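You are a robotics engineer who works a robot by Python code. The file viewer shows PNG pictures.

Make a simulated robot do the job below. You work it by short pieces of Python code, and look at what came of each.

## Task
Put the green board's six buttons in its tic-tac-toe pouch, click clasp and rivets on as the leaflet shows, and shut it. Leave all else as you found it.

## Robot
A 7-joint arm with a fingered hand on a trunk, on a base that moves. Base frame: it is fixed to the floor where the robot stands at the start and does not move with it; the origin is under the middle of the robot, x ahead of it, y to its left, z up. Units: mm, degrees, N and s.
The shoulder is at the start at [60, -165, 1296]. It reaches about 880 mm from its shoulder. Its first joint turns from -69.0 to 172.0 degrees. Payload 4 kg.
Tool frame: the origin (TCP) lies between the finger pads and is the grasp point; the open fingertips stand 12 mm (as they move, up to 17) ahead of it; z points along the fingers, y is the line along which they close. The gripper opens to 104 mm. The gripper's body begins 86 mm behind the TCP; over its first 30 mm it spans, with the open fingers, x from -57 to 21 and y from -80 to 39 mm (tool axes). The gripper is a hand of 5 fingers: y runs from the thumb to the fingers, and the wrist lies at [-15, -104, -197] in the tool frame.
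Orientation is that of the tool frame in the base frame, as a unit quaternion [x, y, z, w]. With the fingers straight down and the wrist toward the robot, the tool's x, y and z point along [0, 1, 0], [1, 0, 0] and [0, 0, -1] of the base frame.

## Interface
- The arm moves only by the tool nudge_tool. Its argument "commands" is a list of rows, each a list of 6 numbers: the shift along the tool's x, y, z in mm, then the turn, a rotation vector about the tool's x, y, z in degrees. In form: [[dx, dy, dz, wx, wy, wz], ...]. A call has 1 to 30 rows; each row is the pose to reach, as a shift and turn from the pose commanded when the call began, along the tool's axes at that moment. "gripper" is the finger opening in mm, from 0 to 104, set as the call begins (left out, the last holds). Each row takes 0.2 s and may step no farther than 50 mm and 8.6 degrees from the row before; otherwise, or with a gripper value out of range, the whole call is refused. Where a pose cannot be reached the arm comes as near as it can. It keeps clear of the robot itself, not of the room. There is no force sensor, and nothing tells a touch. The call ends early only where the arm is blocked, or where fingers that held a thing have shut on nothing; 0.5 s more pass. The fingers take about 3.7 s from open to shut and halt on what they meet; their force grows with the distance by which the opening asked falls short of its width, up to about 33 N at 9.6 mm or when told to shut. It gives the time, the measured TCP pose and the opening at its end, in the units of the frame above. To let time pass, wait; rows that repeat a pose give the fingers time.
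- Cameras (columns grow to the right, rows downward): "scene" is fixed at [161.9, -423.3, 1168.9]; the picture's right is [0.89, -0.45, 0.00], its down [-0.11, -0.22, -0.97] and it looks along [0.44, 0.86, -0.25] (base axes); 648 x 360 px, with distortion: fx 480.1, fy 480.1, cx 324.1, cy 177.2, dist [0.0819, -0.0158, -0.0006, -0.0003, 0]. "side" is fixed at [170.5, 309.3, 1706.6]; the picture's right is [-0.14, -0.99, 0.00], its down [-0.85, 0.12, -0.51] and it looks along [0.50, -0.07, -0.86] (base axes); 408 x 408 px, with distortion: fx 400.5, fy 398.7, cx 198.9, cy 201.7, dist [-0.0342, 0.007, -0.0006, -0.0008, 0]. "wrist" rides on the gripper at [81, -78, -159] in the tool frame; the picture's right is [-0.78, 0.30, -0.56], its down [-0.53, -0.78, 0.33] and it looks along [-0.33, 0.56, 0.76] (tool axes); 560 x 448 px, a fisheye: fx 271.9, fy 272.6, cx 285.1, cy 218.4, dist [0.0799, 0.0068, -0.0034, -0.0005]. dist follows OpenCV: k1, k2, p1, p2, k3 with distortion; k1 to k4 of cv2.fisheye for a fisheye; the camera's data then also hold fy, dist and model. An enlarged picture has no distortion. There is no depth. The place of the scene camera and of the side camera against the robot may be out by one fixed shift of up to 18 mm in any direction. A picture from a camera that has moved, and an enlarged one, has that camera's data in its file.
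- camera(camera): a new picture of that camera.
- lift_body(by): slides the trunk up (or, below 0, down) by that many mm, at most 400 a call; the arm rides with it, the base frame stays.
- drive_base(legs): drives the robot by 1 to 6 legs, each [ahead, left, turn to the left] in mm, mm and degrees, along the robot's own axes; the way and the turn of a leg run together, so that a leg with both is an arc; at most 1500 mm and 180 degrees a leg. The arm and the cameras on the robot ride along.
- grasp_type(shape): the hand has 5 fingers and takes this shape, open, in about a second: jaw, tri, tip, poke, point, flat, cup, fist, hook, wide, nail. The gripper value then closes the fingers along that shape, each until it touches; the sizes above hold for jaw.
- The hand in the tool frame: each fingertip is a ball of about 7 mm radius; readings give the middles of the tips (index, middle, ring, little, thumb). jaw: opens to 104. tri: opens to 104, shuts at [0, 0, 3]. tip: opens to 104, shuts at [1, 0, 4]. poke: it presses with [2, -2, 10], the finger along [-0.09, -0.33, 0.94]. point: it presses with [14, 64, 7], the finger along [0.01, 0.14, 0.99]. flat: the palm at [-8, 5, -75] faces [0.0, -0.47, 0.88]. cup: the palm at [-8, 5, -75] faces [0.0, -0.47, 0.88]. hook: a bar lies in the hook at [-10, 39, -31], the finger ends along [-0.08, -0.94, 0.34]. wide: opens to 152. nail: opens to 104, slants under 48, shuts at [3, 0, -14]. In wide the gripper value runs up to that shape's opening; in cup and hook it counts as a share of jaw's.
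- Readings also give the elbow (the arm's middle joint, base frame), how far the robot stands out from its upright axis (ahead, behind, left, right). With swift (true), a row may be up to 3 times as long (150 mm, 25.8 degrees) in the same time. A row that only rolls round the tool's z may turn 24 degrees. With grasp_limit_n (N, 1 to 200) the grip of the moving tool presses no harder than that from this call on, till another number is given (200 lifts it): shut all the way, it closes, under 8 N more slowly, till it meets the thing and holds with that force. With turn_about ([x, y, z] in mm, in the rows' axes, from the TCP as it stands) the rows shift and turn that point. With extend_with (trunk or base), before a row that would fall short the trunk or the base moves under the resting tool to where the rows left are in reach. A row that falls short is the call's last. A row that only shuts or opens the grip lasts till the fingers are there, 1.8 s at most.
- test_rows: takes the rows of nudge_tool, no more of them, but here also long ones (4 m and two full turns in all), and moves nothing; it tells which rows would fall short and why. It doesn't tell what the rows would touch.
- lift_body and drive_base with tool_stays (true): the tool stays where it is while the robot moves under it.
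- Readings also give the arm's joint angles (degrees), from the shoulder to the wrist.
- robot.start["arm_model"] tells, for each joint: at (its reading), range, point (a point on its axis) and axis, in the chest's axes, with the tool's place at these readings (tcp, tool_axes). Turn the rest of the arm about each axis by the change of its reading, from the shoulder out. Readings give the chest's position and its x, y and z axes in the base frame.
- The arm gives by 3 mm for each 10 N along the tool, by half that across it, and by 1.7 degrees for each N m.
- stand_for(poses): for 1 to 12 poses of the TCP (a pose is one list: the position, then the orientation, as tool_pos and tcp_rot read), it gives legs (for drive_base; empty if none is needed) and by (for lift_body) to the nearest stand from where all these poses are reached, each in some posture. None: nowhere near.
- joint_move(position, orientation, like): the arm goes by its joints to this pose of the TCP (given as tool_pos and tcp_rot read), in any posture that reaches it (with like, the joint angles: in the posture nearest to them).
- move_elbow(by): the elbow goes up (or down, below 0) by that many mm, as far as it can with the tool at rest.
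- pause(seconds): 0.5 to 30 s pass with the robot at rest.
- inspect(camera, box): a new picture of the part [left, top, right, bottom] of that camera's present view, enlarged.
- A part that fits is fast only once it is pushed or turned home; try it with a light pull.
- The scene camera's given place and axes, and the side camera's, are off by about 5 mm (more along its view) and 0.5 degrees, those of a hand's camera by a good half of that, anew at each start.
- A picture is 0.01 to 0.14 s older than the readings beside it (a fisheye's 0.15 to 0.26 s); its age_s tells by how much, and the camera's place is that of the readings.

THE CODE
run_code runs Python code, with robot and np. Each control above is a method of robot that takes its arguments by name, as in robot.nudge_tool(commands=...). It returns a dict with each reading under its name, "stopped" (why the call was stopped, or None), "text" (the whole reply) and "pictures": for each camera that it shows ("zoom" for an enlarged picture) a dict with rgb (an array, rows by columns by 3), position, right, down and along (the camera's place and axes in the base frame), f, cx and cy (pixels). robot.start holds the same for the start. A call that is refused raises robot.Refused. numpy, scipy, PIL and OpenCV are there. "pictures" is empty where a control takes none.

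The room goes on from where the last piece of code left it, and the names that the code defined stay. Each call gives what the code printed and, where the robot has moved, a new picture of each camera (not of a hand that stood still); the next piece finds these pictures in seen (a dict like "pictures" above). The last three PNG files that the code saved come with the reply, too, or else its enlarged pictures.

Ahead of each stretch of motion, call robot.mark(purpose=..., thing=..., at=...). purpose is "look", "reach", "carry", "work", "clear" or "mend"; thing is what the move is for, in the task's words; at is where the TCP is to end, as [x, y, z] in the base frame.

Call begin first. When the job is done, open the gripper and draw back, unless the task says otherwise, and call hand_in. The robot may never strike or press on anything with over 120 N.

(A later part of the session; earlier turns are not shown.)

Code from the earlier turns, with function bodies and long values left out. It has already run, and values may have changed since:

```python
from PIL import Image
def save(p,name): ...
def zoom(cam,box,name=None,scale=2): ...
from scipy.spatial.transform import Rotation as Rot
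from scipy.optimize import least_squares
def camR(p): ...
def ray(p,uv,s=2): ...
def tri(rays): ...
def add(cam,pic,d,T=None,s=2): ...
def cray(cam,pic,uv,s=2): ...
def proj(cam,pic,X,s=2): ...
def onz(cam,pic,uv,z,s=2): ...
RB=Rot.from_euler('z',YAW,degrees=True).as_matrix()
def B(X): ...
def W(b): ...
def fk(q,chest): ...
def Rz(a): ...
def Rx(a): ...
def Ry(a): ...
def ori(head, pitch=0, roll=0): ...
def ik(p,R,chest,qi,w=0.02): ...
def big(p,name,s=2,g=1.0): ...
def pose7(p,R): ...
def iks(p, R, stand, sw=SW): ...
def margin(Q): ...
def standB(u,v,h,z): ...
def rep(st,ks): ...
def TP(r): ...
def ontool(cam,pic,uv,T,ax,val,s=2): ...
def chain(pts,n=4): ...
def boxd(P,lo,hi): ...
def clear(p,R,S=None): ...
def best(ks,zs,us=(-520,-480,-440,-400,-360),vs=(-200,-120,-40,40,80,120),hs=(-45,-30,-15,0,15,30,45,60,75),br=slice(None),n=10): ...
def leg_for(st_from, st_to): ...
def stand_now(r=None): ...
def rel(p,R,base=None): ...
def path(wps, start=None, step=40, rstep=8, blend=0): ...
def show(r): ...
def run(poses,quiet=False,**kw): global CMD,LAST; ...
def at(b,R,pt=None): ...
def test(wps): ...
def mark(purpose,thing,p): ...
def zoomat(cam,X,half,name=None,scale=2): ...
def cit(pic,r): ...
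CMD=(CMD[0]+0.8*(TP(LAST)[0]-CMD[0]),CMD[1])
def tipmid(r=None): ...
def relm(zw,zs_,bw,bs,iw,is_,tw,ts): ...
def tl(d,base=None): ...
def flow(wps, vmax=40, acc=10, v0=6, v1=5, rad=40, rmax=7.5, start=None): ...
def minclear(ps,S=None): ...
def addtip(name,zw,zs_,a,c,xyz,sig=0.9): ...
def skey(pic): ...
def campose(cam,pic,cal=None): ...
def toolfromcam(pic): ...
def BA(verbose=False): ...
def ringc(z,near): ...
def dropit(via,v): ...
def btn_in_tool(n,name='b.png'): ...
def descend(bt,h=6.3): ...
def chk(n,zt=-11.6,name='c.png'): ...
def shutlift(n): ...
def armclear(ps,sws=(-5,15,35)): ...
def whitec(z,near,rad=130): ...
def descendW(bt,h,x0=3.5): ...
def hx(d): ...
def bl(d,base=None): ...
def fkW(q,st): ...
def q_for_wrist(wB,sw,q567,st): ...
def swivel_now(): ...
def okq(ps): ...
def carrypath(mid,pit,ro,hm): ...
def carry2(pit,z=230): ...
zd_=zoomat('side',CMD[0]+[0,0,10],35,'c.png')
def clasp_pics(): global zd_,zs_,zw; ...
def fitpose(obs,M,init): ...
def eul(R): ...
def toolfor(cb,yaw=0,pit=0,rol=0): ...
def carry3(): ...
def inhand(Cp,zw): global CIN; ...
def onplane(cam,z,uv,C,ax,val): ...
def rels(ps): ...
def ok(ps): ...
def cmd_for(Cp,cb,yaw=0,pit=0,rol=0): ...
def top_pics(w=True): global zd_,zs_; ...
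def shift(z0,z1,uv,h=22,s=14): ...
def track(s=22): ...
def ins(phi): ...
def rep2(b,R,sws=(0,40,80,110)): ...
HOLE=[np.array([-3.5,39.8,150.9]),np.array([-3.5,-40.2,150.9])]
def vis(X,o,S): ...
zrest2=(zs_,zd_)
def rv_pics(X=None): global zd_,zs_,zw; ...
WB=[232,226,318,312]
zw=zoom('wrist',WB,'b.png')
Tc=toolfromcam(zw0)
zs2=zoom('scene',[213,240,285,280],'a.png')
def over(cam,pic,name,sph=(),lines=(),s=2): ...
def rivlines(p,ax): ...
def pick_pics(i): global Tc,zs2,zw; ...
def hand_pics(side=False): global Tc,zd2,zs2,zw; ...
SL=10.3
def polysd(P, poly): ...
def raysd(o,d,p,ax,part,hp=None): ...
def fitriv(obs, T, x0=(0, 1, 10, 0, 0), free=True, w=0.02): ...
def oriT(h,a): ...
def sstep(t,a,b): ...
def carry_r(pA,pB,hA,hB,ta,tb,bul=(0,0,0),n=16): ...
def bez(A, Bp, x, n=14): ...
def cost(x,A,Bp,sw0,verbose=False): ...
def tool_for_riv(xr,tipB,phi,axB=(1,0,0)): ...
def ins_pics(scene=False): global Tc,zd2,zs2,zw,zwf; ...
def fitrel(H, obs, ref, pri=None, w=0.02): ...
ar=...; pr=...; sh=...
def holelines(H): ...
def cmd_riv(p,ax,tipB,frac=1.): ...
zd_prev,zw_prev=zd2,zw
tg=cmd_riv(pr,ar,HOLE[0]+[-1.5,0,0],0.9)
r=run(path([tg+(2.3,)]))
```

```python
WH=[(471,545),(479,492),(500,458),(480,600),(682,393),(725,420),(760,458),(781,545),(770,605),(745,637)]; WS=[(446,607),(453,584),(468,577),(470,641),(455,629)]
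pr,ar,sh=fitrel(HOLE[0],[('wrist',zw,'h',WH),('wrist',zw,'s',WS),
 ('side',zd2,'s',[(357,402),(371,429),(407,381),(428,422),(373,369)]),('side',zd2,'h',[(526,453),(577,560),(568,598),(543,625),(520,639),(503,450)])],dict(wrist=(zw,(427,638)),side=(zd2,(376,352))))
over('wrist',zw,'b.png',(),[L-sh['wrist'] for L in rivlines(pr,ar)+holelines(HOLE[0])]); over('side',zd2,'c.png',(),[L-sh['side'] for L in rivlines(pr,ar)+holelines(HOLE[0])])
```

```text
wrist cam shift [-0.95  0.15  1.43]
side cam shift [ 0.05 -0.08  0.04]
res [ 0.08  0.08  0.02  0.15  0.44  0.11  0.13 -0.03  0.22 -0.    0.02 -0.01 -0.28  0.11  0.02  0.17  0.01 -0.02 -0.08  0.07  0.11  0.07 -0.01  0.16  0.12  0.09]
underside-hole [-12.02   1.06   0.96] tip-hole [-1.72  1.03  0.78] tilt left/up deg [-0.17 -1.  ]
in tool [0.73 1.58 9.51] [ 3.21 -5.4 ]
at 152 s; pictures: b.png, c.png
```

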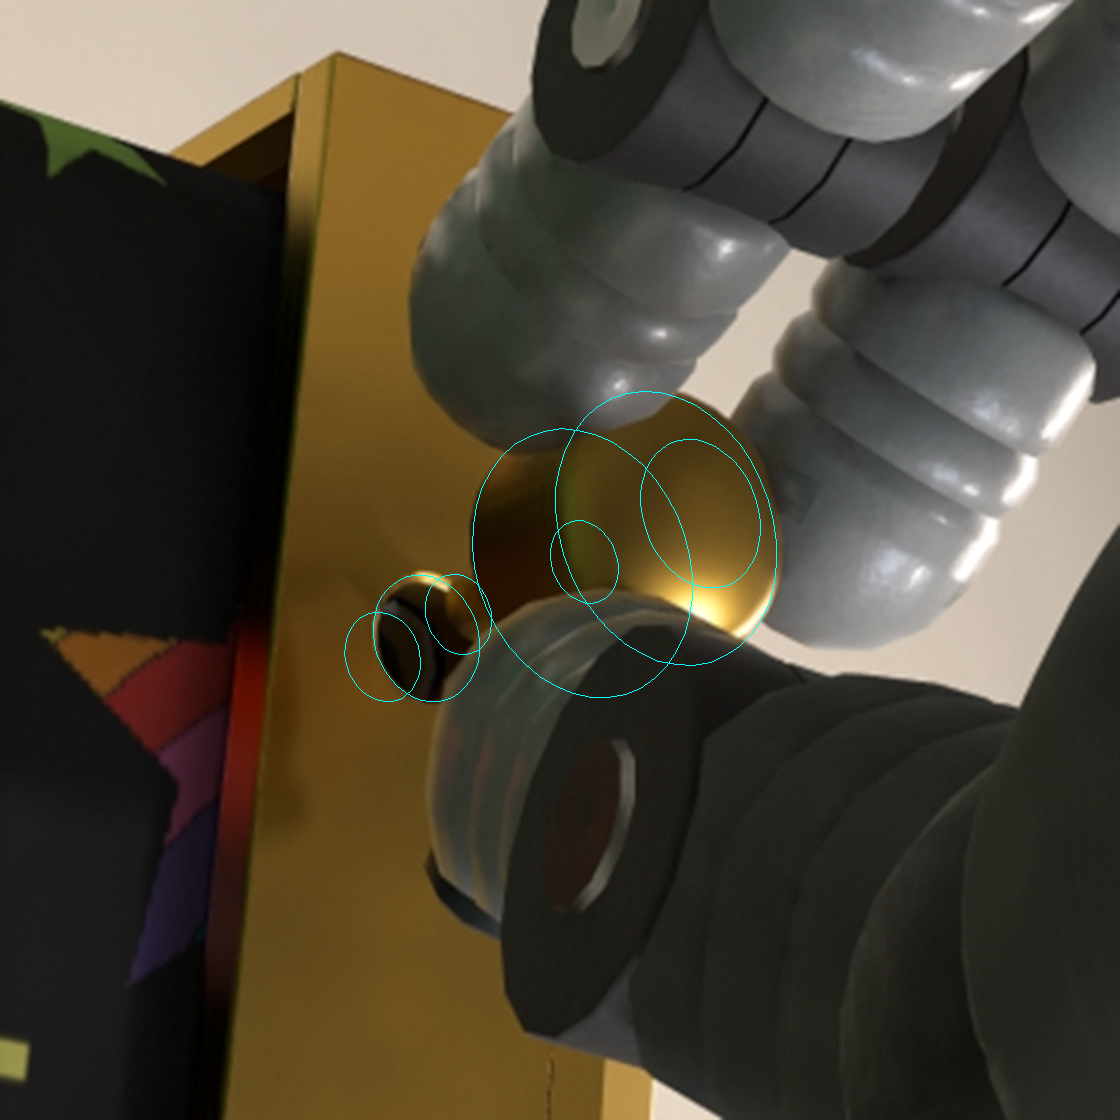

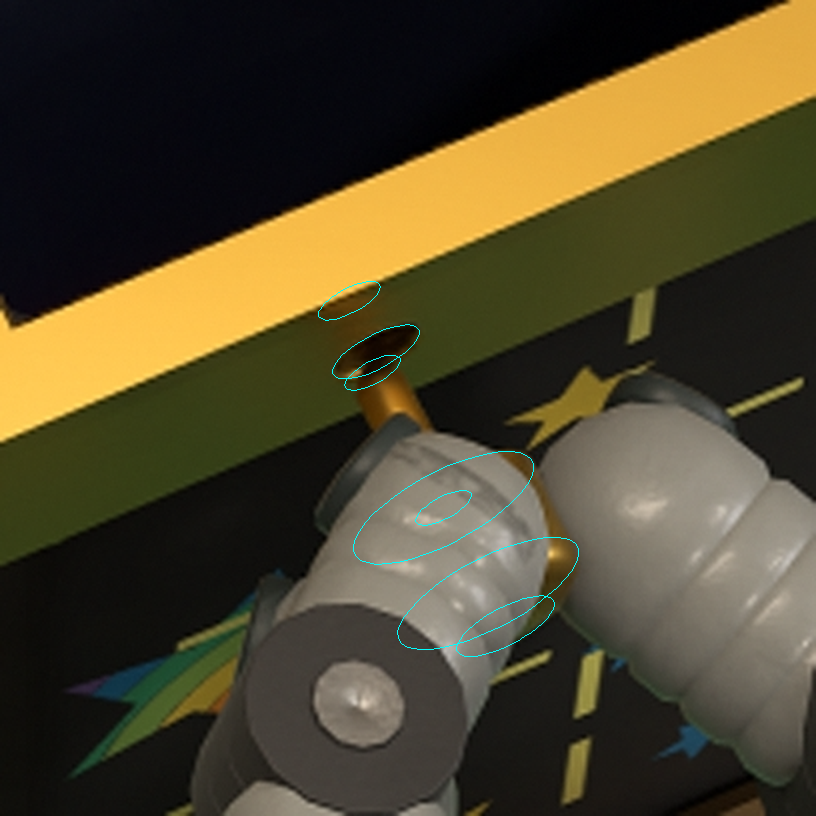

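```python
a1=cmd_riv(pr,ar,HOLE[0]+[-0.3,0.05,0.05],0); a2=bl([7.3,0,0],a1)
mark('work','first rivet',bl([12,0,0],a1)[0])
r=run(path([a1+(1.2,),a2+(1.5,)])); print(r['fingertips']); ins_pics()
```

```text
t 153.4 stopped None tcpB [-16.04  38.19 150.12] err [-1.59  1.92  0.17] roterrB [ 0.13 -0.1  -0.34] grip 3.7
  q [-13.4, 50.0, -46.5, 93.4, 54.7, 57.4, -100.7] elbowB [-316. -280.  350.] chest z 1404.1
  idx [9.3 8.5 3.6] thumb [ -0.5 -10.1   2.9] B: [-12.79  49.06 143.56] [-12.32  28.55 148.17]
[[9.3, 8.5, 3.6], [-8.7, 8.7, 3.6], [-24.8, -5.3, -65.6], [-36.9, -4.8, -69.2], [-0.5, -10.1, 2.9]]
tool cam [-16.53  37.34 148.17] CMD [-14.46  36.28 149.95]
at 153 s; pictures: scene, wrist, side, b.png, c.png
```

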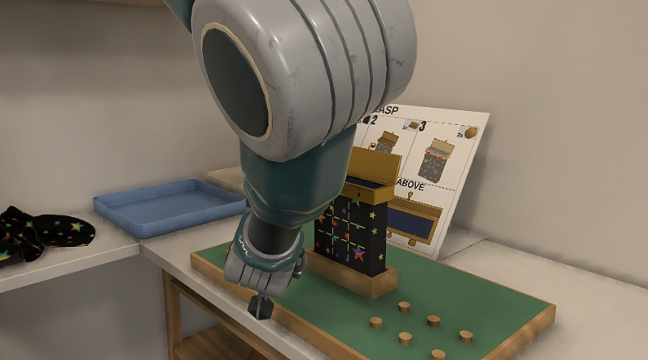

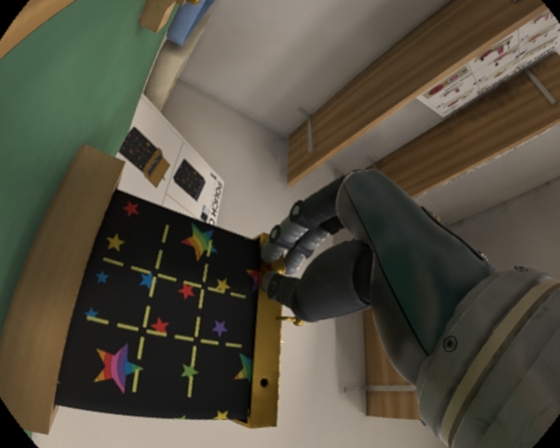

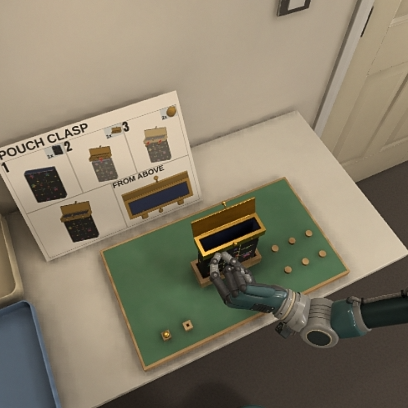

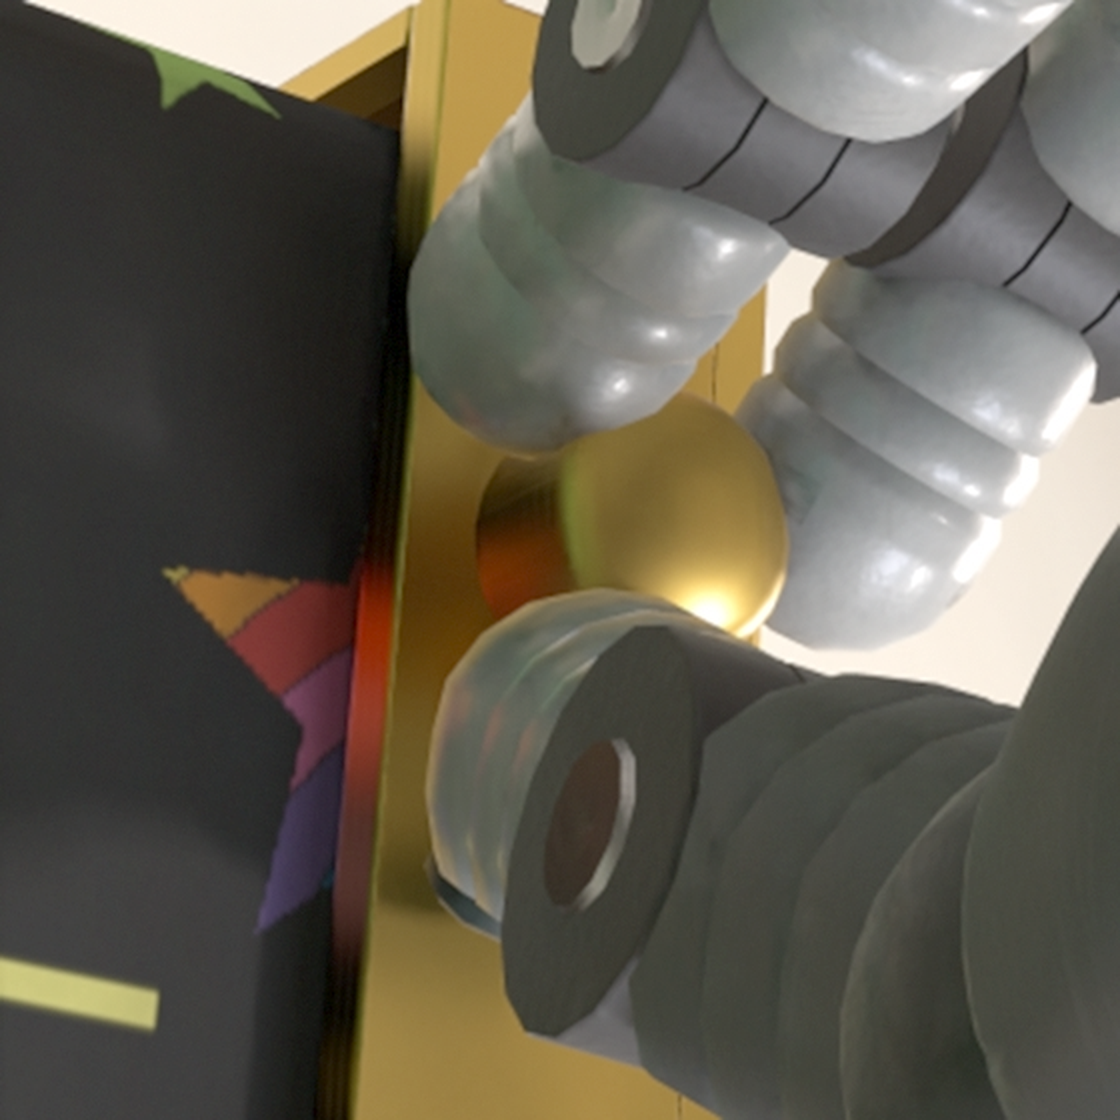

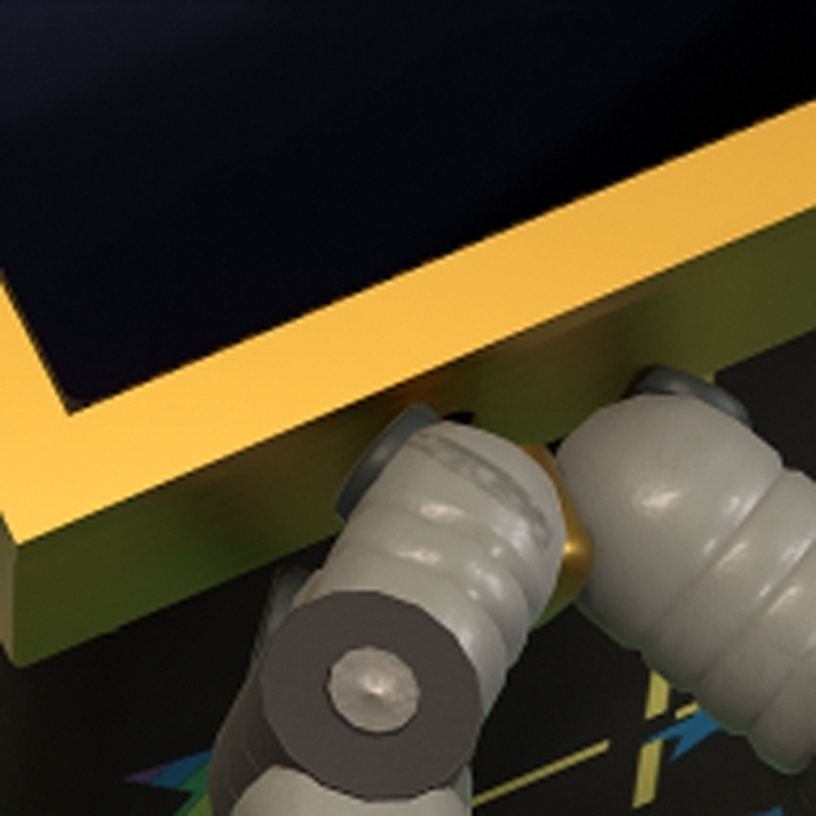

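```python
def on_u(cam,pic,uv,u,shf=0):
    o,d=cray(cam,pic,uv); o=B(o+shf); d=RB.T@d; return o+d*(u-o[0])/d[0]
o,d=cray('wrist',zw_prev,(400,626)); e=W(HOLE[0])-o; STARL=on_u('wrist',zw_prev,(22,622),0.5,e-d*(e@d)); print(STARL)
def side_track(name=None):
    global zd_
    zd_=zoom('side',[185,200,275,290],name)
    for k,uv,z in [('FLi',(183,469),162.4),('FRi',(690,259),162.4),('ball',(452,398),174.3),('pouch',(217,661),45)]:
        s_,q=shift(zrest2[1],zd_,uv,14,16); print(k,(B(onz('side',zd_,np.array(uv)+s_,W([0,0,z])[2]))-B(onz('side',zd_,uv,W([0,0,z])[2])))[:2],round(float(q),2),end=' | ')
    print()
side_track('a.png')
pr,ar,sh=fitrel(HOLE[0],[('wrist',zw,'h',[(476,545),(484,492),(505,459),(487,600),(690,395),(733,420),(768,458),(789,548),(777,605),(750,637)]),
 ('side',zd2,'h',[(544,445),(594,550),(584,588),(558,614),(533,628),(520,440),(570,495)])],dict(wrist=(zw,(163,571),STARL)),w=0.1)
```

```text
[  0.5   36.46 131.93]
FLi [0.48 0.03] 1.0 | FRi [0.5 0. ] 0.99 | ball [ 0.58 -0.01] 0.96 | pouch [0.13 1.62] 0.57 | 
wrist cam shift [-0.6  -0.48  1.48]
res [ 0.19  0.07 -0.09  0.27  0.08 -0.07  0.03  0.08  0.43  0.19 -0.06 -0.06 -0.04  0.11  0.03  0.06 -0.29]
underside-hole [-4.02  0.07 -0.37] tip-hole [ 6.28  0.19 -0.38] tilt left/up deg [ 0.63 -0.06]
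in tool [0.33 2.3  9.84] [ 2.56 -4.31]
at 153 s; pictures: a.png
```

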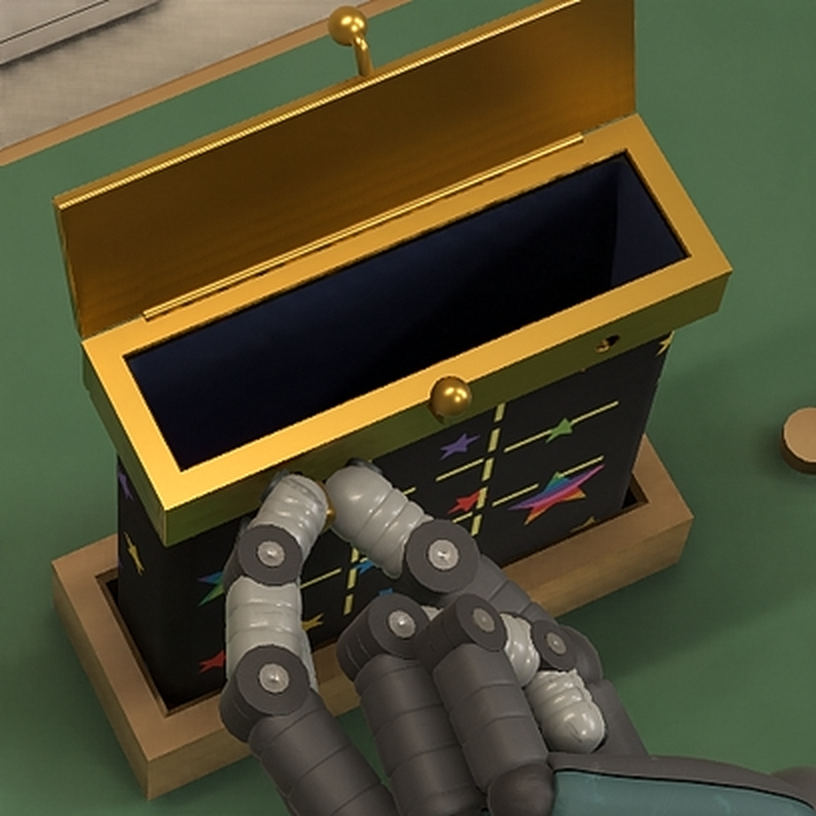

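```python
r=run(path([bl([5,0,0.2])+(1.3,)])); print(r['fingertips']); ins_pics(); side_track('a.png')
```

```text
t 154.3 stopped None tcpB [-15.41  37.17 150.22] err [-5.95  0.89  0.07] roterrB [ 0.13 -0.1  -0.34] grip 3.0
  q [-13.3, 50.1, -46.3, 93.4, 54.8, 57.1, -100.5] elbowB [-315. -280.  351.] chest z 1405.1
  idx [9.3 8.5 3.6] thumb [ 0.1 -8.9  2.7] B: [-12.16  48.04 143.66] [-11.97  28.82 147.99]
[[9.3, 8.5, 3.6], [-8.3, 8.9, 4.4], [-24.8, -5.3, -65.6], [-36.9, -4.8, -69.2], [0.1, -8.9, 2.7]]
tool cam [-15.01  35.87 151.02] CMD [ -9.46  36.28 150.15]
FLi [1.47 0.1 ] 0.99 | FRi [2.08 0.07] 0.99 | ball [ 1.98 -0.08] 0.96 | pouch [-0.42  2.01] 0.42 |
at 154 s; pictures: scene, wrist, side, b.png, c.png, a.png
```

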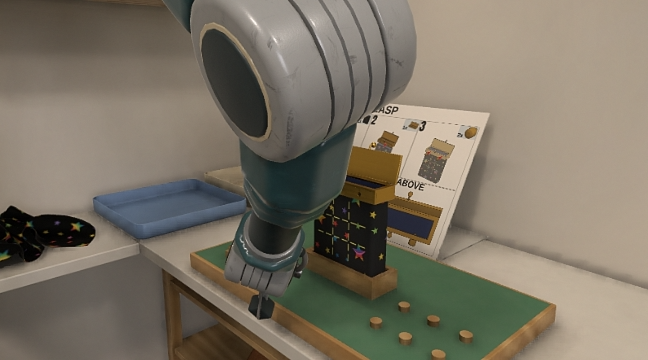

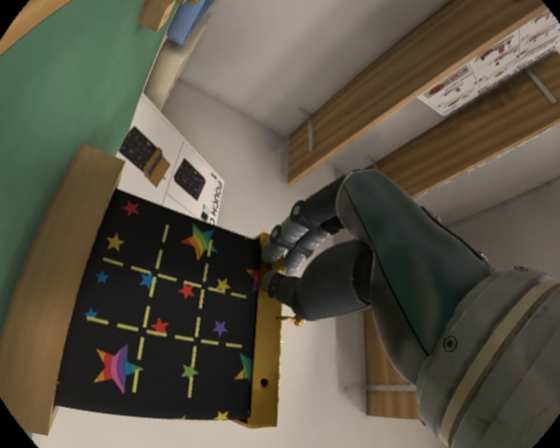

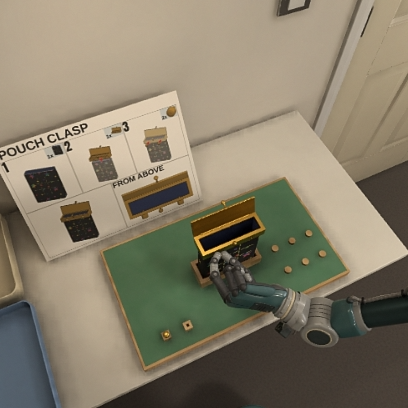

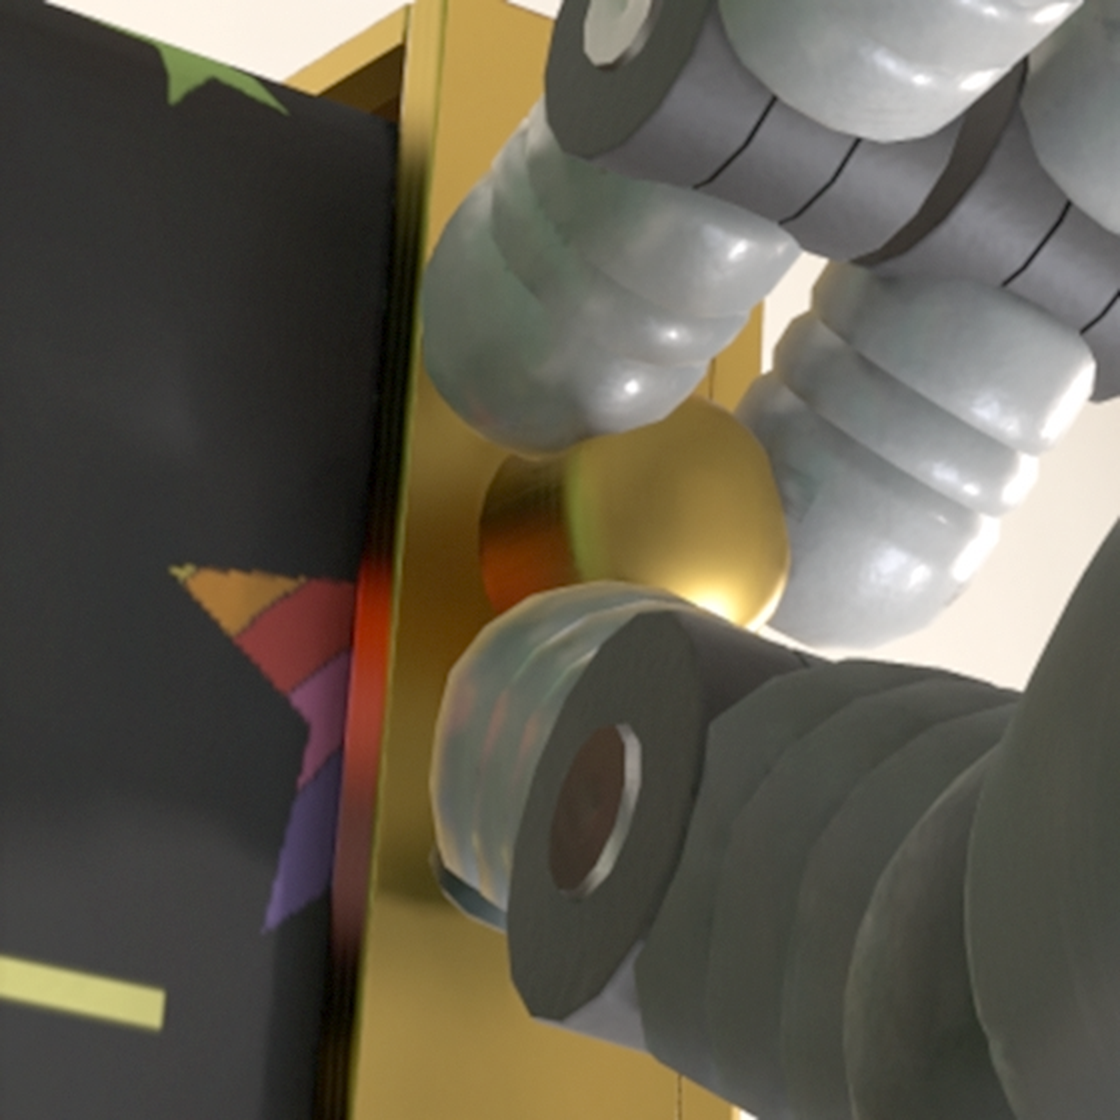

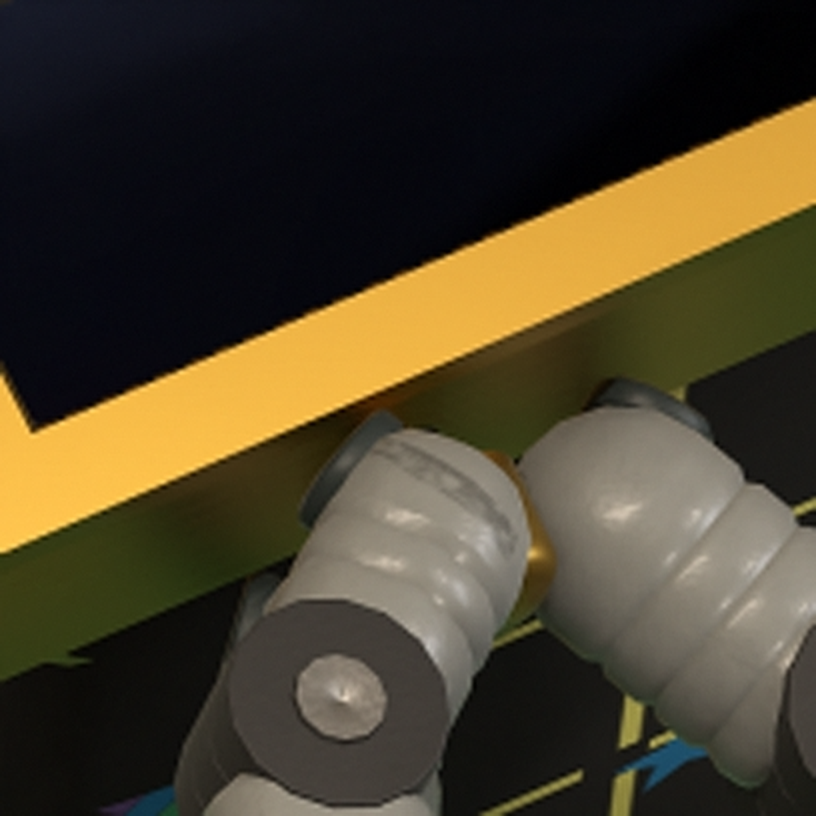

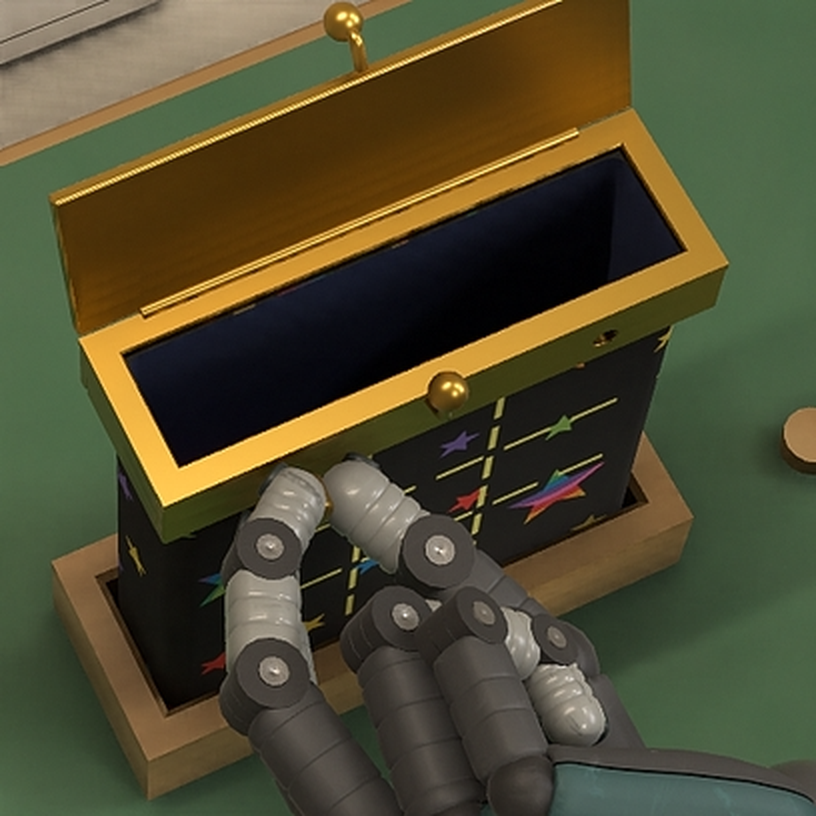

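```python
INS1=CMD
r=run([bl([-d,0,0]) for d in (1,2.5,4,6,10,14,17)],gripper=20); print(r['fingertips']); ins_pics(); side_track('a.png')
```

```text
t 156.0 stopped None tcpB [-27.27  37.99 149.62] err [-0.81  1.72 -0.53] roterrB [ 0.13 -0.1  -0.34] grip 22.8
  q [-15.1, 50.0, -46.2, 94.5, 54.4, 58.0, -101.8] elbowB [-321. -283.  354.] chest z 1405.0
  idx [ 8.1 18.1  4.6] thumb [ -0.3 -19.1   1.7] B: [-23.88  57.86 146.76] [-23.98  19.65 145.09]
[[8.1, 18.1, 4.6], [-8.7, 16.7, 4.1], [-24.7, -7.3, -55.6], [-36.4, -7.8, -62.2], [-0.3, -19.1, 1.7]]
tool cam [-27.5   37.49 150.04] CMD [-26.46  36.28 150.15]
FLi [0.04 0.1 ] 0.99 | FRi [0.54 0.08] 0.99 | ball [0.32 0.  ] 0.97 | pouch [-0.8   4.15] 0.43 |
at 156 s; pictures: scene, wrist, side, b.png, c.png, a.png
```

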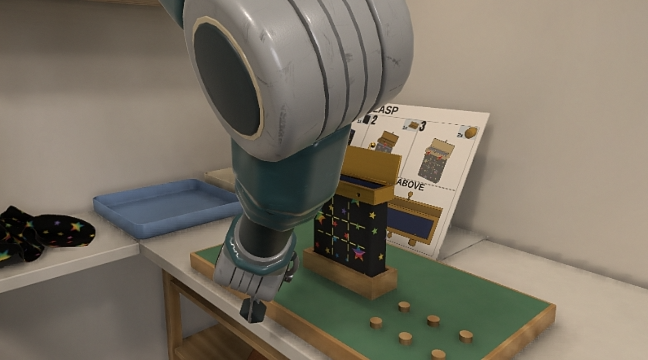

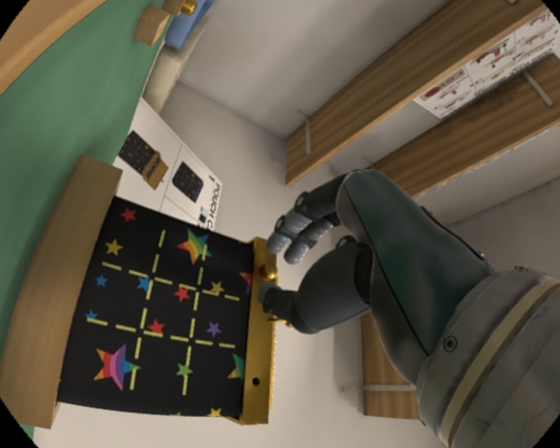

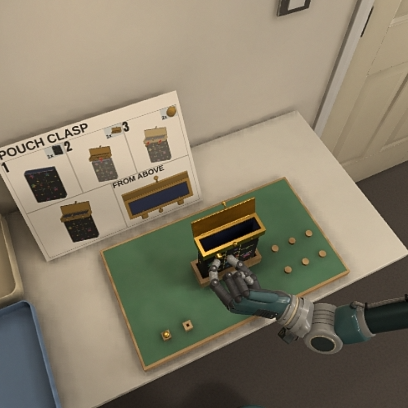

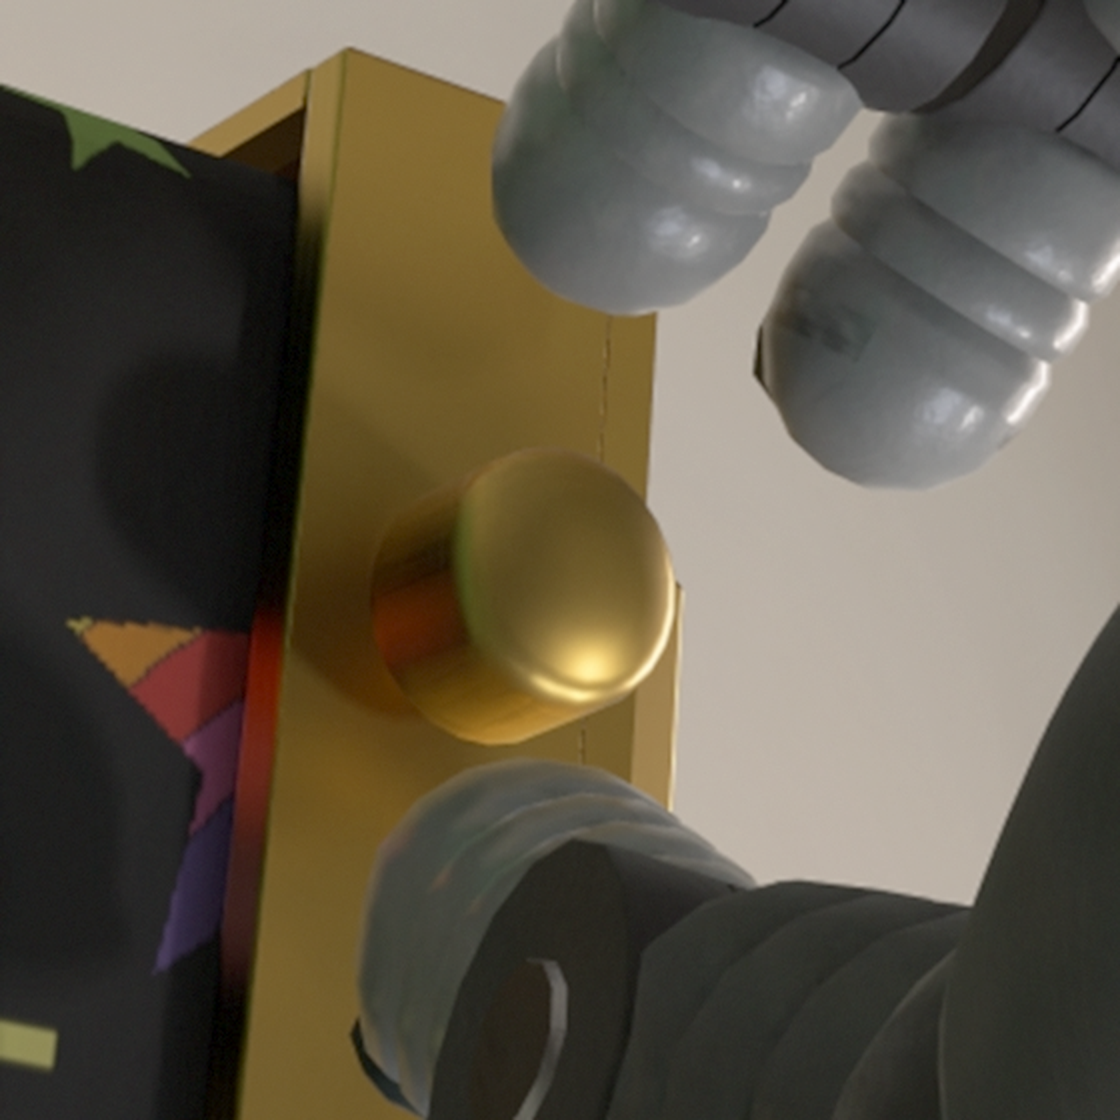

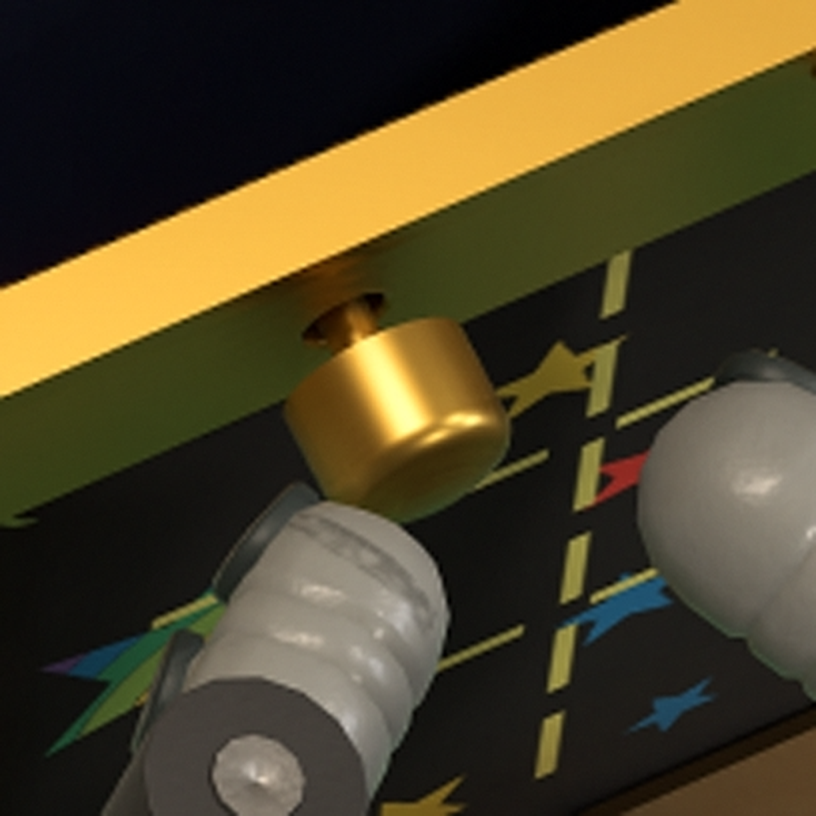

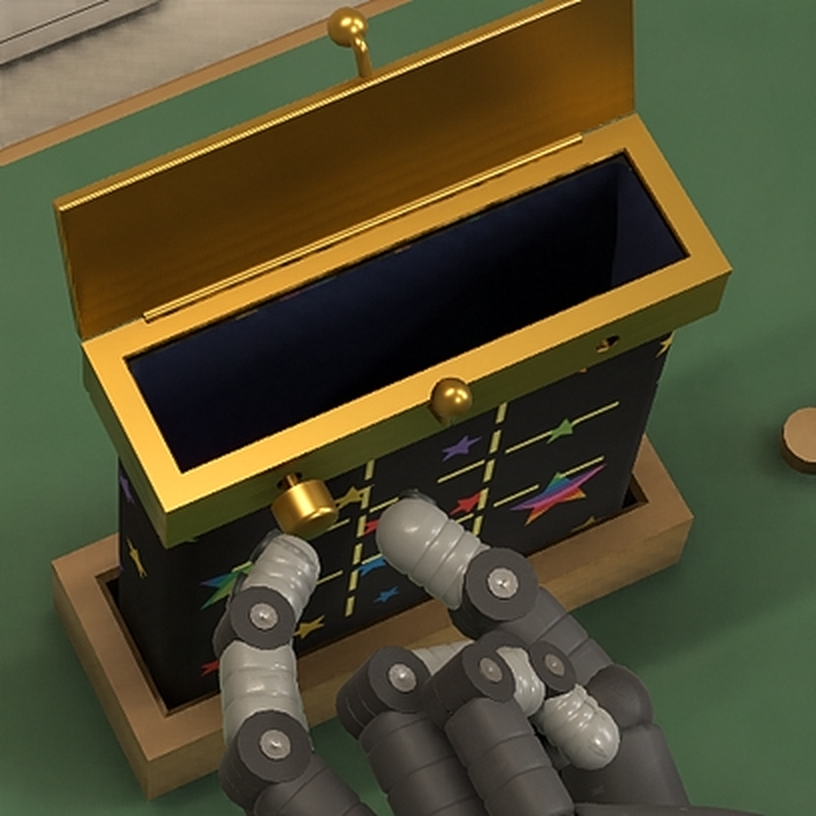

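```python
pr,ar,sh=fitrel(HOLE[0],[('wrist',zw,'h',[(371,600),(380,546),(392,680),(440,728),(492,744),(560,725),(625,695),(665,640),(675,595),(655,520),(600,462),(545,448),(450,485)]),
 ('side',zd2,'h',[(285,412),(310,466),(455,321),(485,372),(510,425),(500,464),(455,502),(405,522),(350,346),(405,322)]),('side',zd2,'s',[(327,338),(372,318)])],dict(wrist=(zw,(67,623),STARL)),pri=np.r_[HOLE[0]+[-4,0,0],0,0])
TH,e=tri([cray('side',zd2,(752,497)),(cray('wrist',zw,(540,945))[0]+sh['wrist'],cray('wrist',zw,(540,945))[1])]); print('thumb',B(TH),e,B(Tc[0]+sh['wrist']+Tc[1]@[0,-19,2.7]),'head top',B(pr-9*ar))
```

```text
wrist cam shift [ 0.6  -0.62 -0.73]
res [ 0.15  0.05  0.31  0.22  0.16  0.07  0.01  0.15  0.14  0.04  0.18  0.07 -0.27  0.12  0.14 -0.09 -0.22  0.12  0.02  0.06 -0.05 -0.   -0.02 -0.06 -0.29]
underside-hole [-4.06 -0.22 -0.48] tip-hole [ 6.23 -0.16 -0.8 ] tilt left/up deg [ 0.3  -1.78]
in tool [ 0.4   1.29 19.51] [ 4.03 -4.98]
thumb [-23.38  19.39 144.53] [0.4, 0.4] [-22.62  18.78 144.52] head top [-16.56  39.54 150.7 ]
at 156 s; pictures: none, as the robot has not moved
```

```python
PIN1=CMD
p1=bl([-4.5,5,1.5]); p2=bl([-4.5,15,4.6]); p3=bl([-4,20,6.1]); p4=bl([8,20,6.1])
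mark('work','first rivet',bl([5,0,0],p4)[0])
r=run([bl([-3,1.5,0.5]),p1,bl([-4.7,10,3]),p2,bl([-4.3,18.5,5.6]),p3]+path([p4+(1.7,)],start=p3),grasp_limit_n=200); print(r['fingertips'])
def press_pics(H):
    global zw,zd2,Tc
    zw=zoom('wrist',[232,255,302,325]); Tc=toolfromcam(zw)
    a=zw['rgb'].astype(float)/255; im=Image.fromarray((255*a**0.7).astype(np.uint8)); im.resize((im.width*2,im.height*2),Image.LANCZOS).save('b.png')
    zd2=zoomat('side',W(H+[-4,0,0]),12,'c.png'); print('tool cam',B(Tc[0]),'CMD',B(CMD[0]))
press_pics(HOLE[0]); side_track()
```

```text
t 159.1 stopped None tcpB [-26.2   55.93 155.62] err [-7.74 -0.34 -0.63] roterrB [ 0.07  0.08 -0.4 ] grip 20.6
  q [-14.3, 48.3, -45.5, 95.9, 55.1, 55.0, -103.8] elbowB [-324. -273.  345.] chest z 1405.3
  idx [ 8.1 18.1  4.6] thumb [ -0.4 -16.7   3.4] B: [-22.8   75.79 152.73] [-21.45  39.99 151.91]
[[8.1, 18.1, 4.6], [-8.7, 16.7, 4.1], [-24.7, -7.3, -55.6], [-36.4, -7.8, -62.2], [-0.4, -16.7, 3.4]]
tool cam [-25.39  56.75 155.85] CMD [-18.46  56.28 156.25]
FLi [1.87 0.08] 1.0 | FRi [2.33 0.01] 0.99 | ball [ 2.36 -0.12] 0.96 | pouch [-0.54 -3.  ] 0.49 |
at 159 s; pictures: scene, wrist, side, b.png, c.png
```

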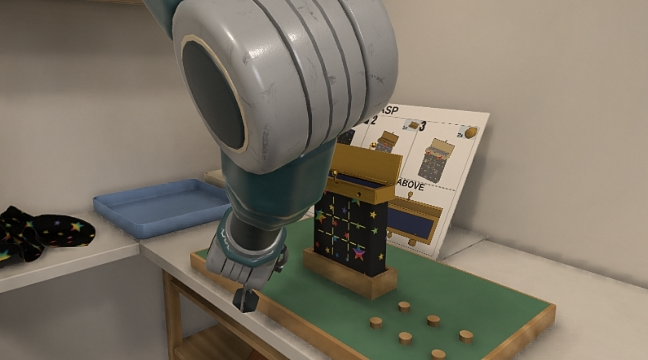

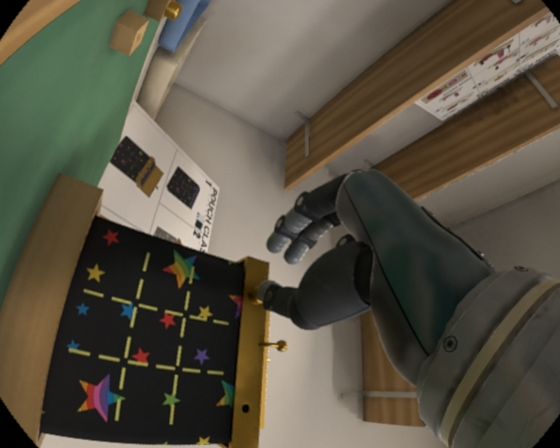

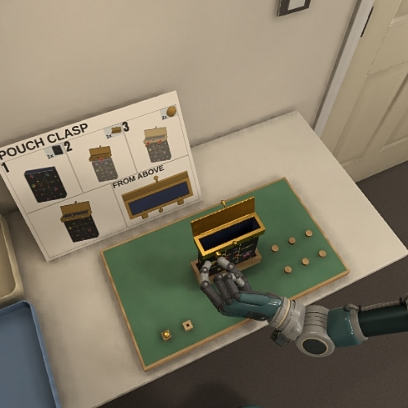

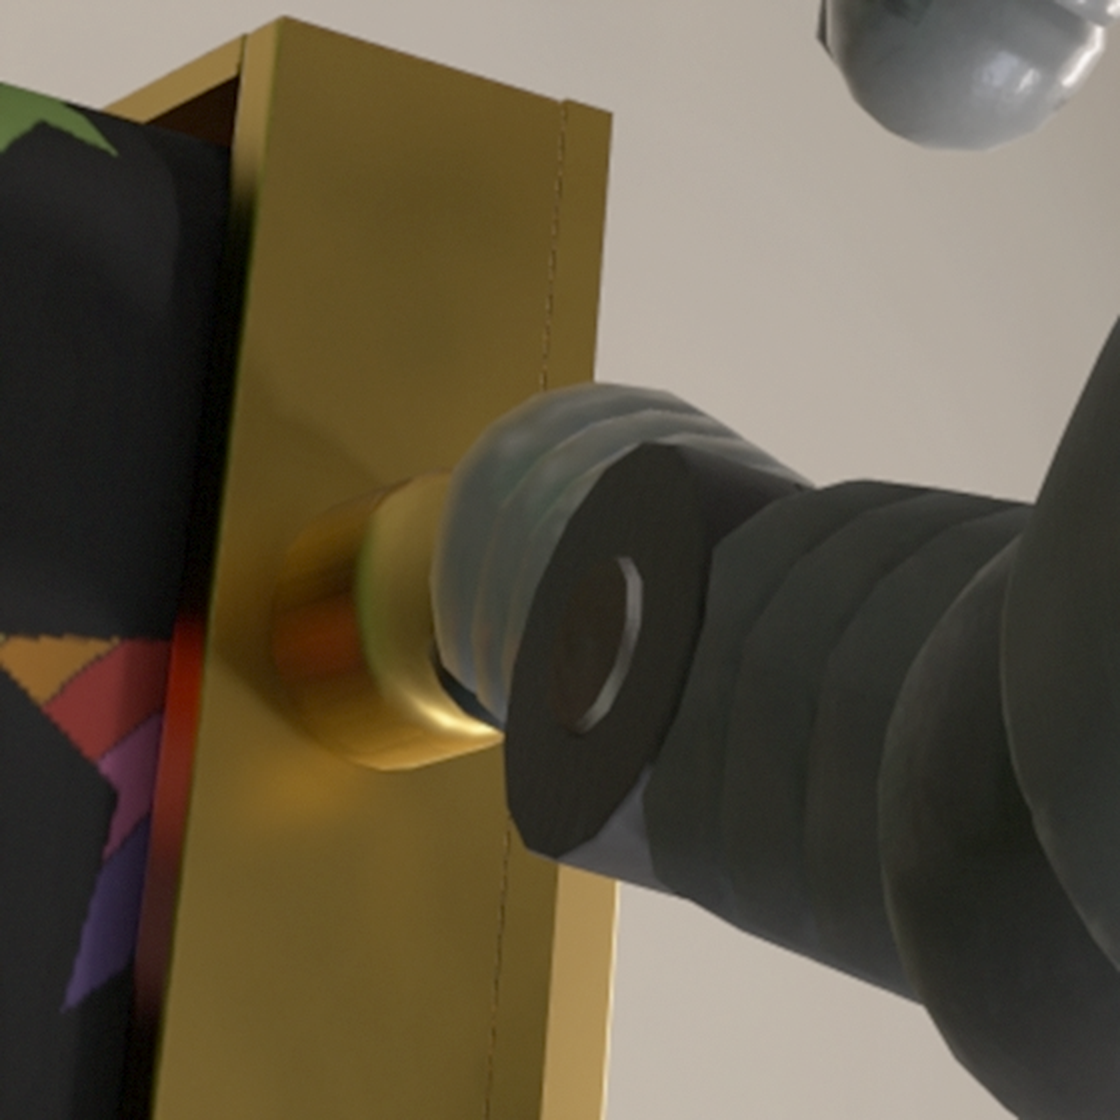

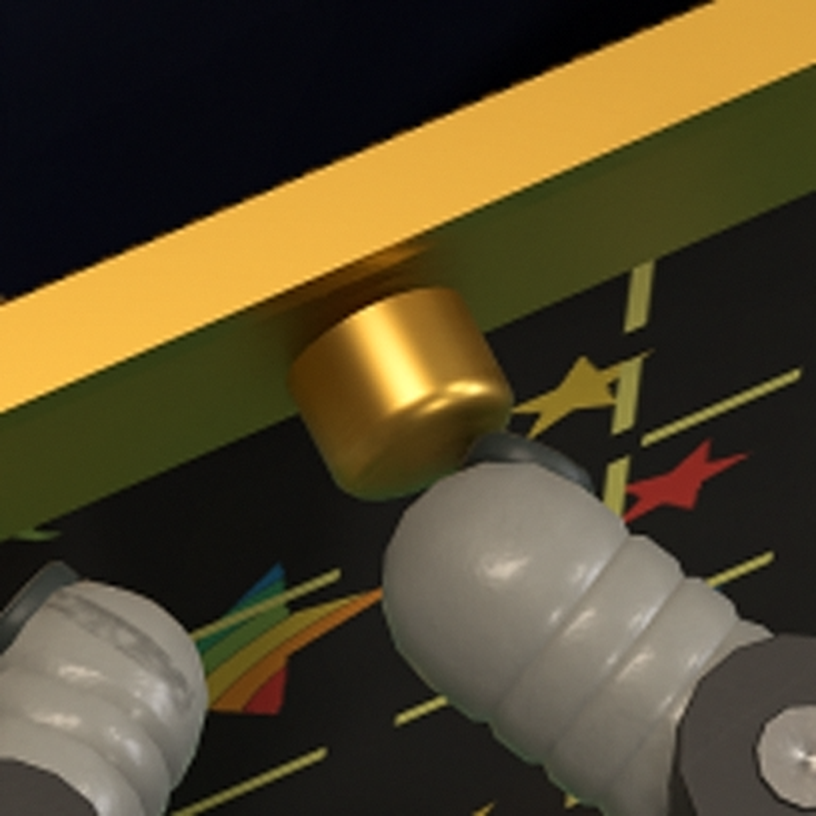

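```python
def side_gap(H,uvs,du,dz=0.3,pic=None):
    pic=pic or zd2; rs=[cray('side',pic,uv) for uv in uvs]
    def pa(x): return W(H+[du+x[0],x[1],dz]),RB@np.array([np.cos(np.radians(x[2])),np.sin(np.radians(x[2])),0])
    s=least_squares(lambda x:[raysd(o,d,*pa(x),'h') for o,d in rs],[-2,0,0.]); print('gap, v, yaw',s.x,s.fun.round(2))
side_gap(HOLE[0],[(289,380),(318,440),(457,290),(487,345),(512,400),(350,318),(410,291),(370,500),(335,474)],1.95,0)
```

```text
gap, v, yaw [-1.55 -0.06  2.77] [ 0.03 -0.16  0.03 -0.2   0.18  0.14  0.06  0.21  0.  ]
at 159 s; pictures: none, as the robot has not moved
```

```python
zA=zd2
r=run(path([bl([4,-0.3,0])+(1.0,)])); print(r['fingertips']); press_pics(HOLE[0]); side_track('a.png')
for k,uv in dict(headR=(457,295),headL=(292,378),hl=(470,392)).items(): print(k,shift(zA,zd2,uv,18,40))
```

```text
t 160.4 stopped None tcpB [-22.18  56.82 154.82] err [-7.72  0.85 -1.43] roterrB [ 0.17  0.24 -0.46] grip 20.6
  q [-13.9, 48.0, -45.4, 95.5, 55.1, 54.6, -103.6] elbowB [-322. -274.  345.] chest z 1405.3
  idx [ 8.1 18.1  4.6] thumb [ -1.2 -17.1   3.3] B: [-18.77  76.68 151.95] [-17.55  40.27 151.73]
[[8.1, 18.1, 4.6], [-8.7, 16.7, 4.1], [-24.7, -7.3, -55.6], [-36.4, -7.8, -62.2], [-1.2, -17.1, 3.3]]
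tool cam [-23.27  56.83 155.95] CMD [-14.46  55.98 156.25]
FLi [4.51 0.74] 1.0 | FRi [4.42 0.64] 0.99 | ball [4.54 0.75] 0.92 | pouch [ 2.02 -1.57] 0.53 | 
headR (array([-26.62, -29.11]), np.float32(0.9898232))
headL (array([-27.62, -28.88]), np.float32(0.92063946))
hl (array([-28.29, -28.76]), np.float32(0.9979617))
at 160 s; pictures: scene, wrist, side, b.png, c.png, a.png
```

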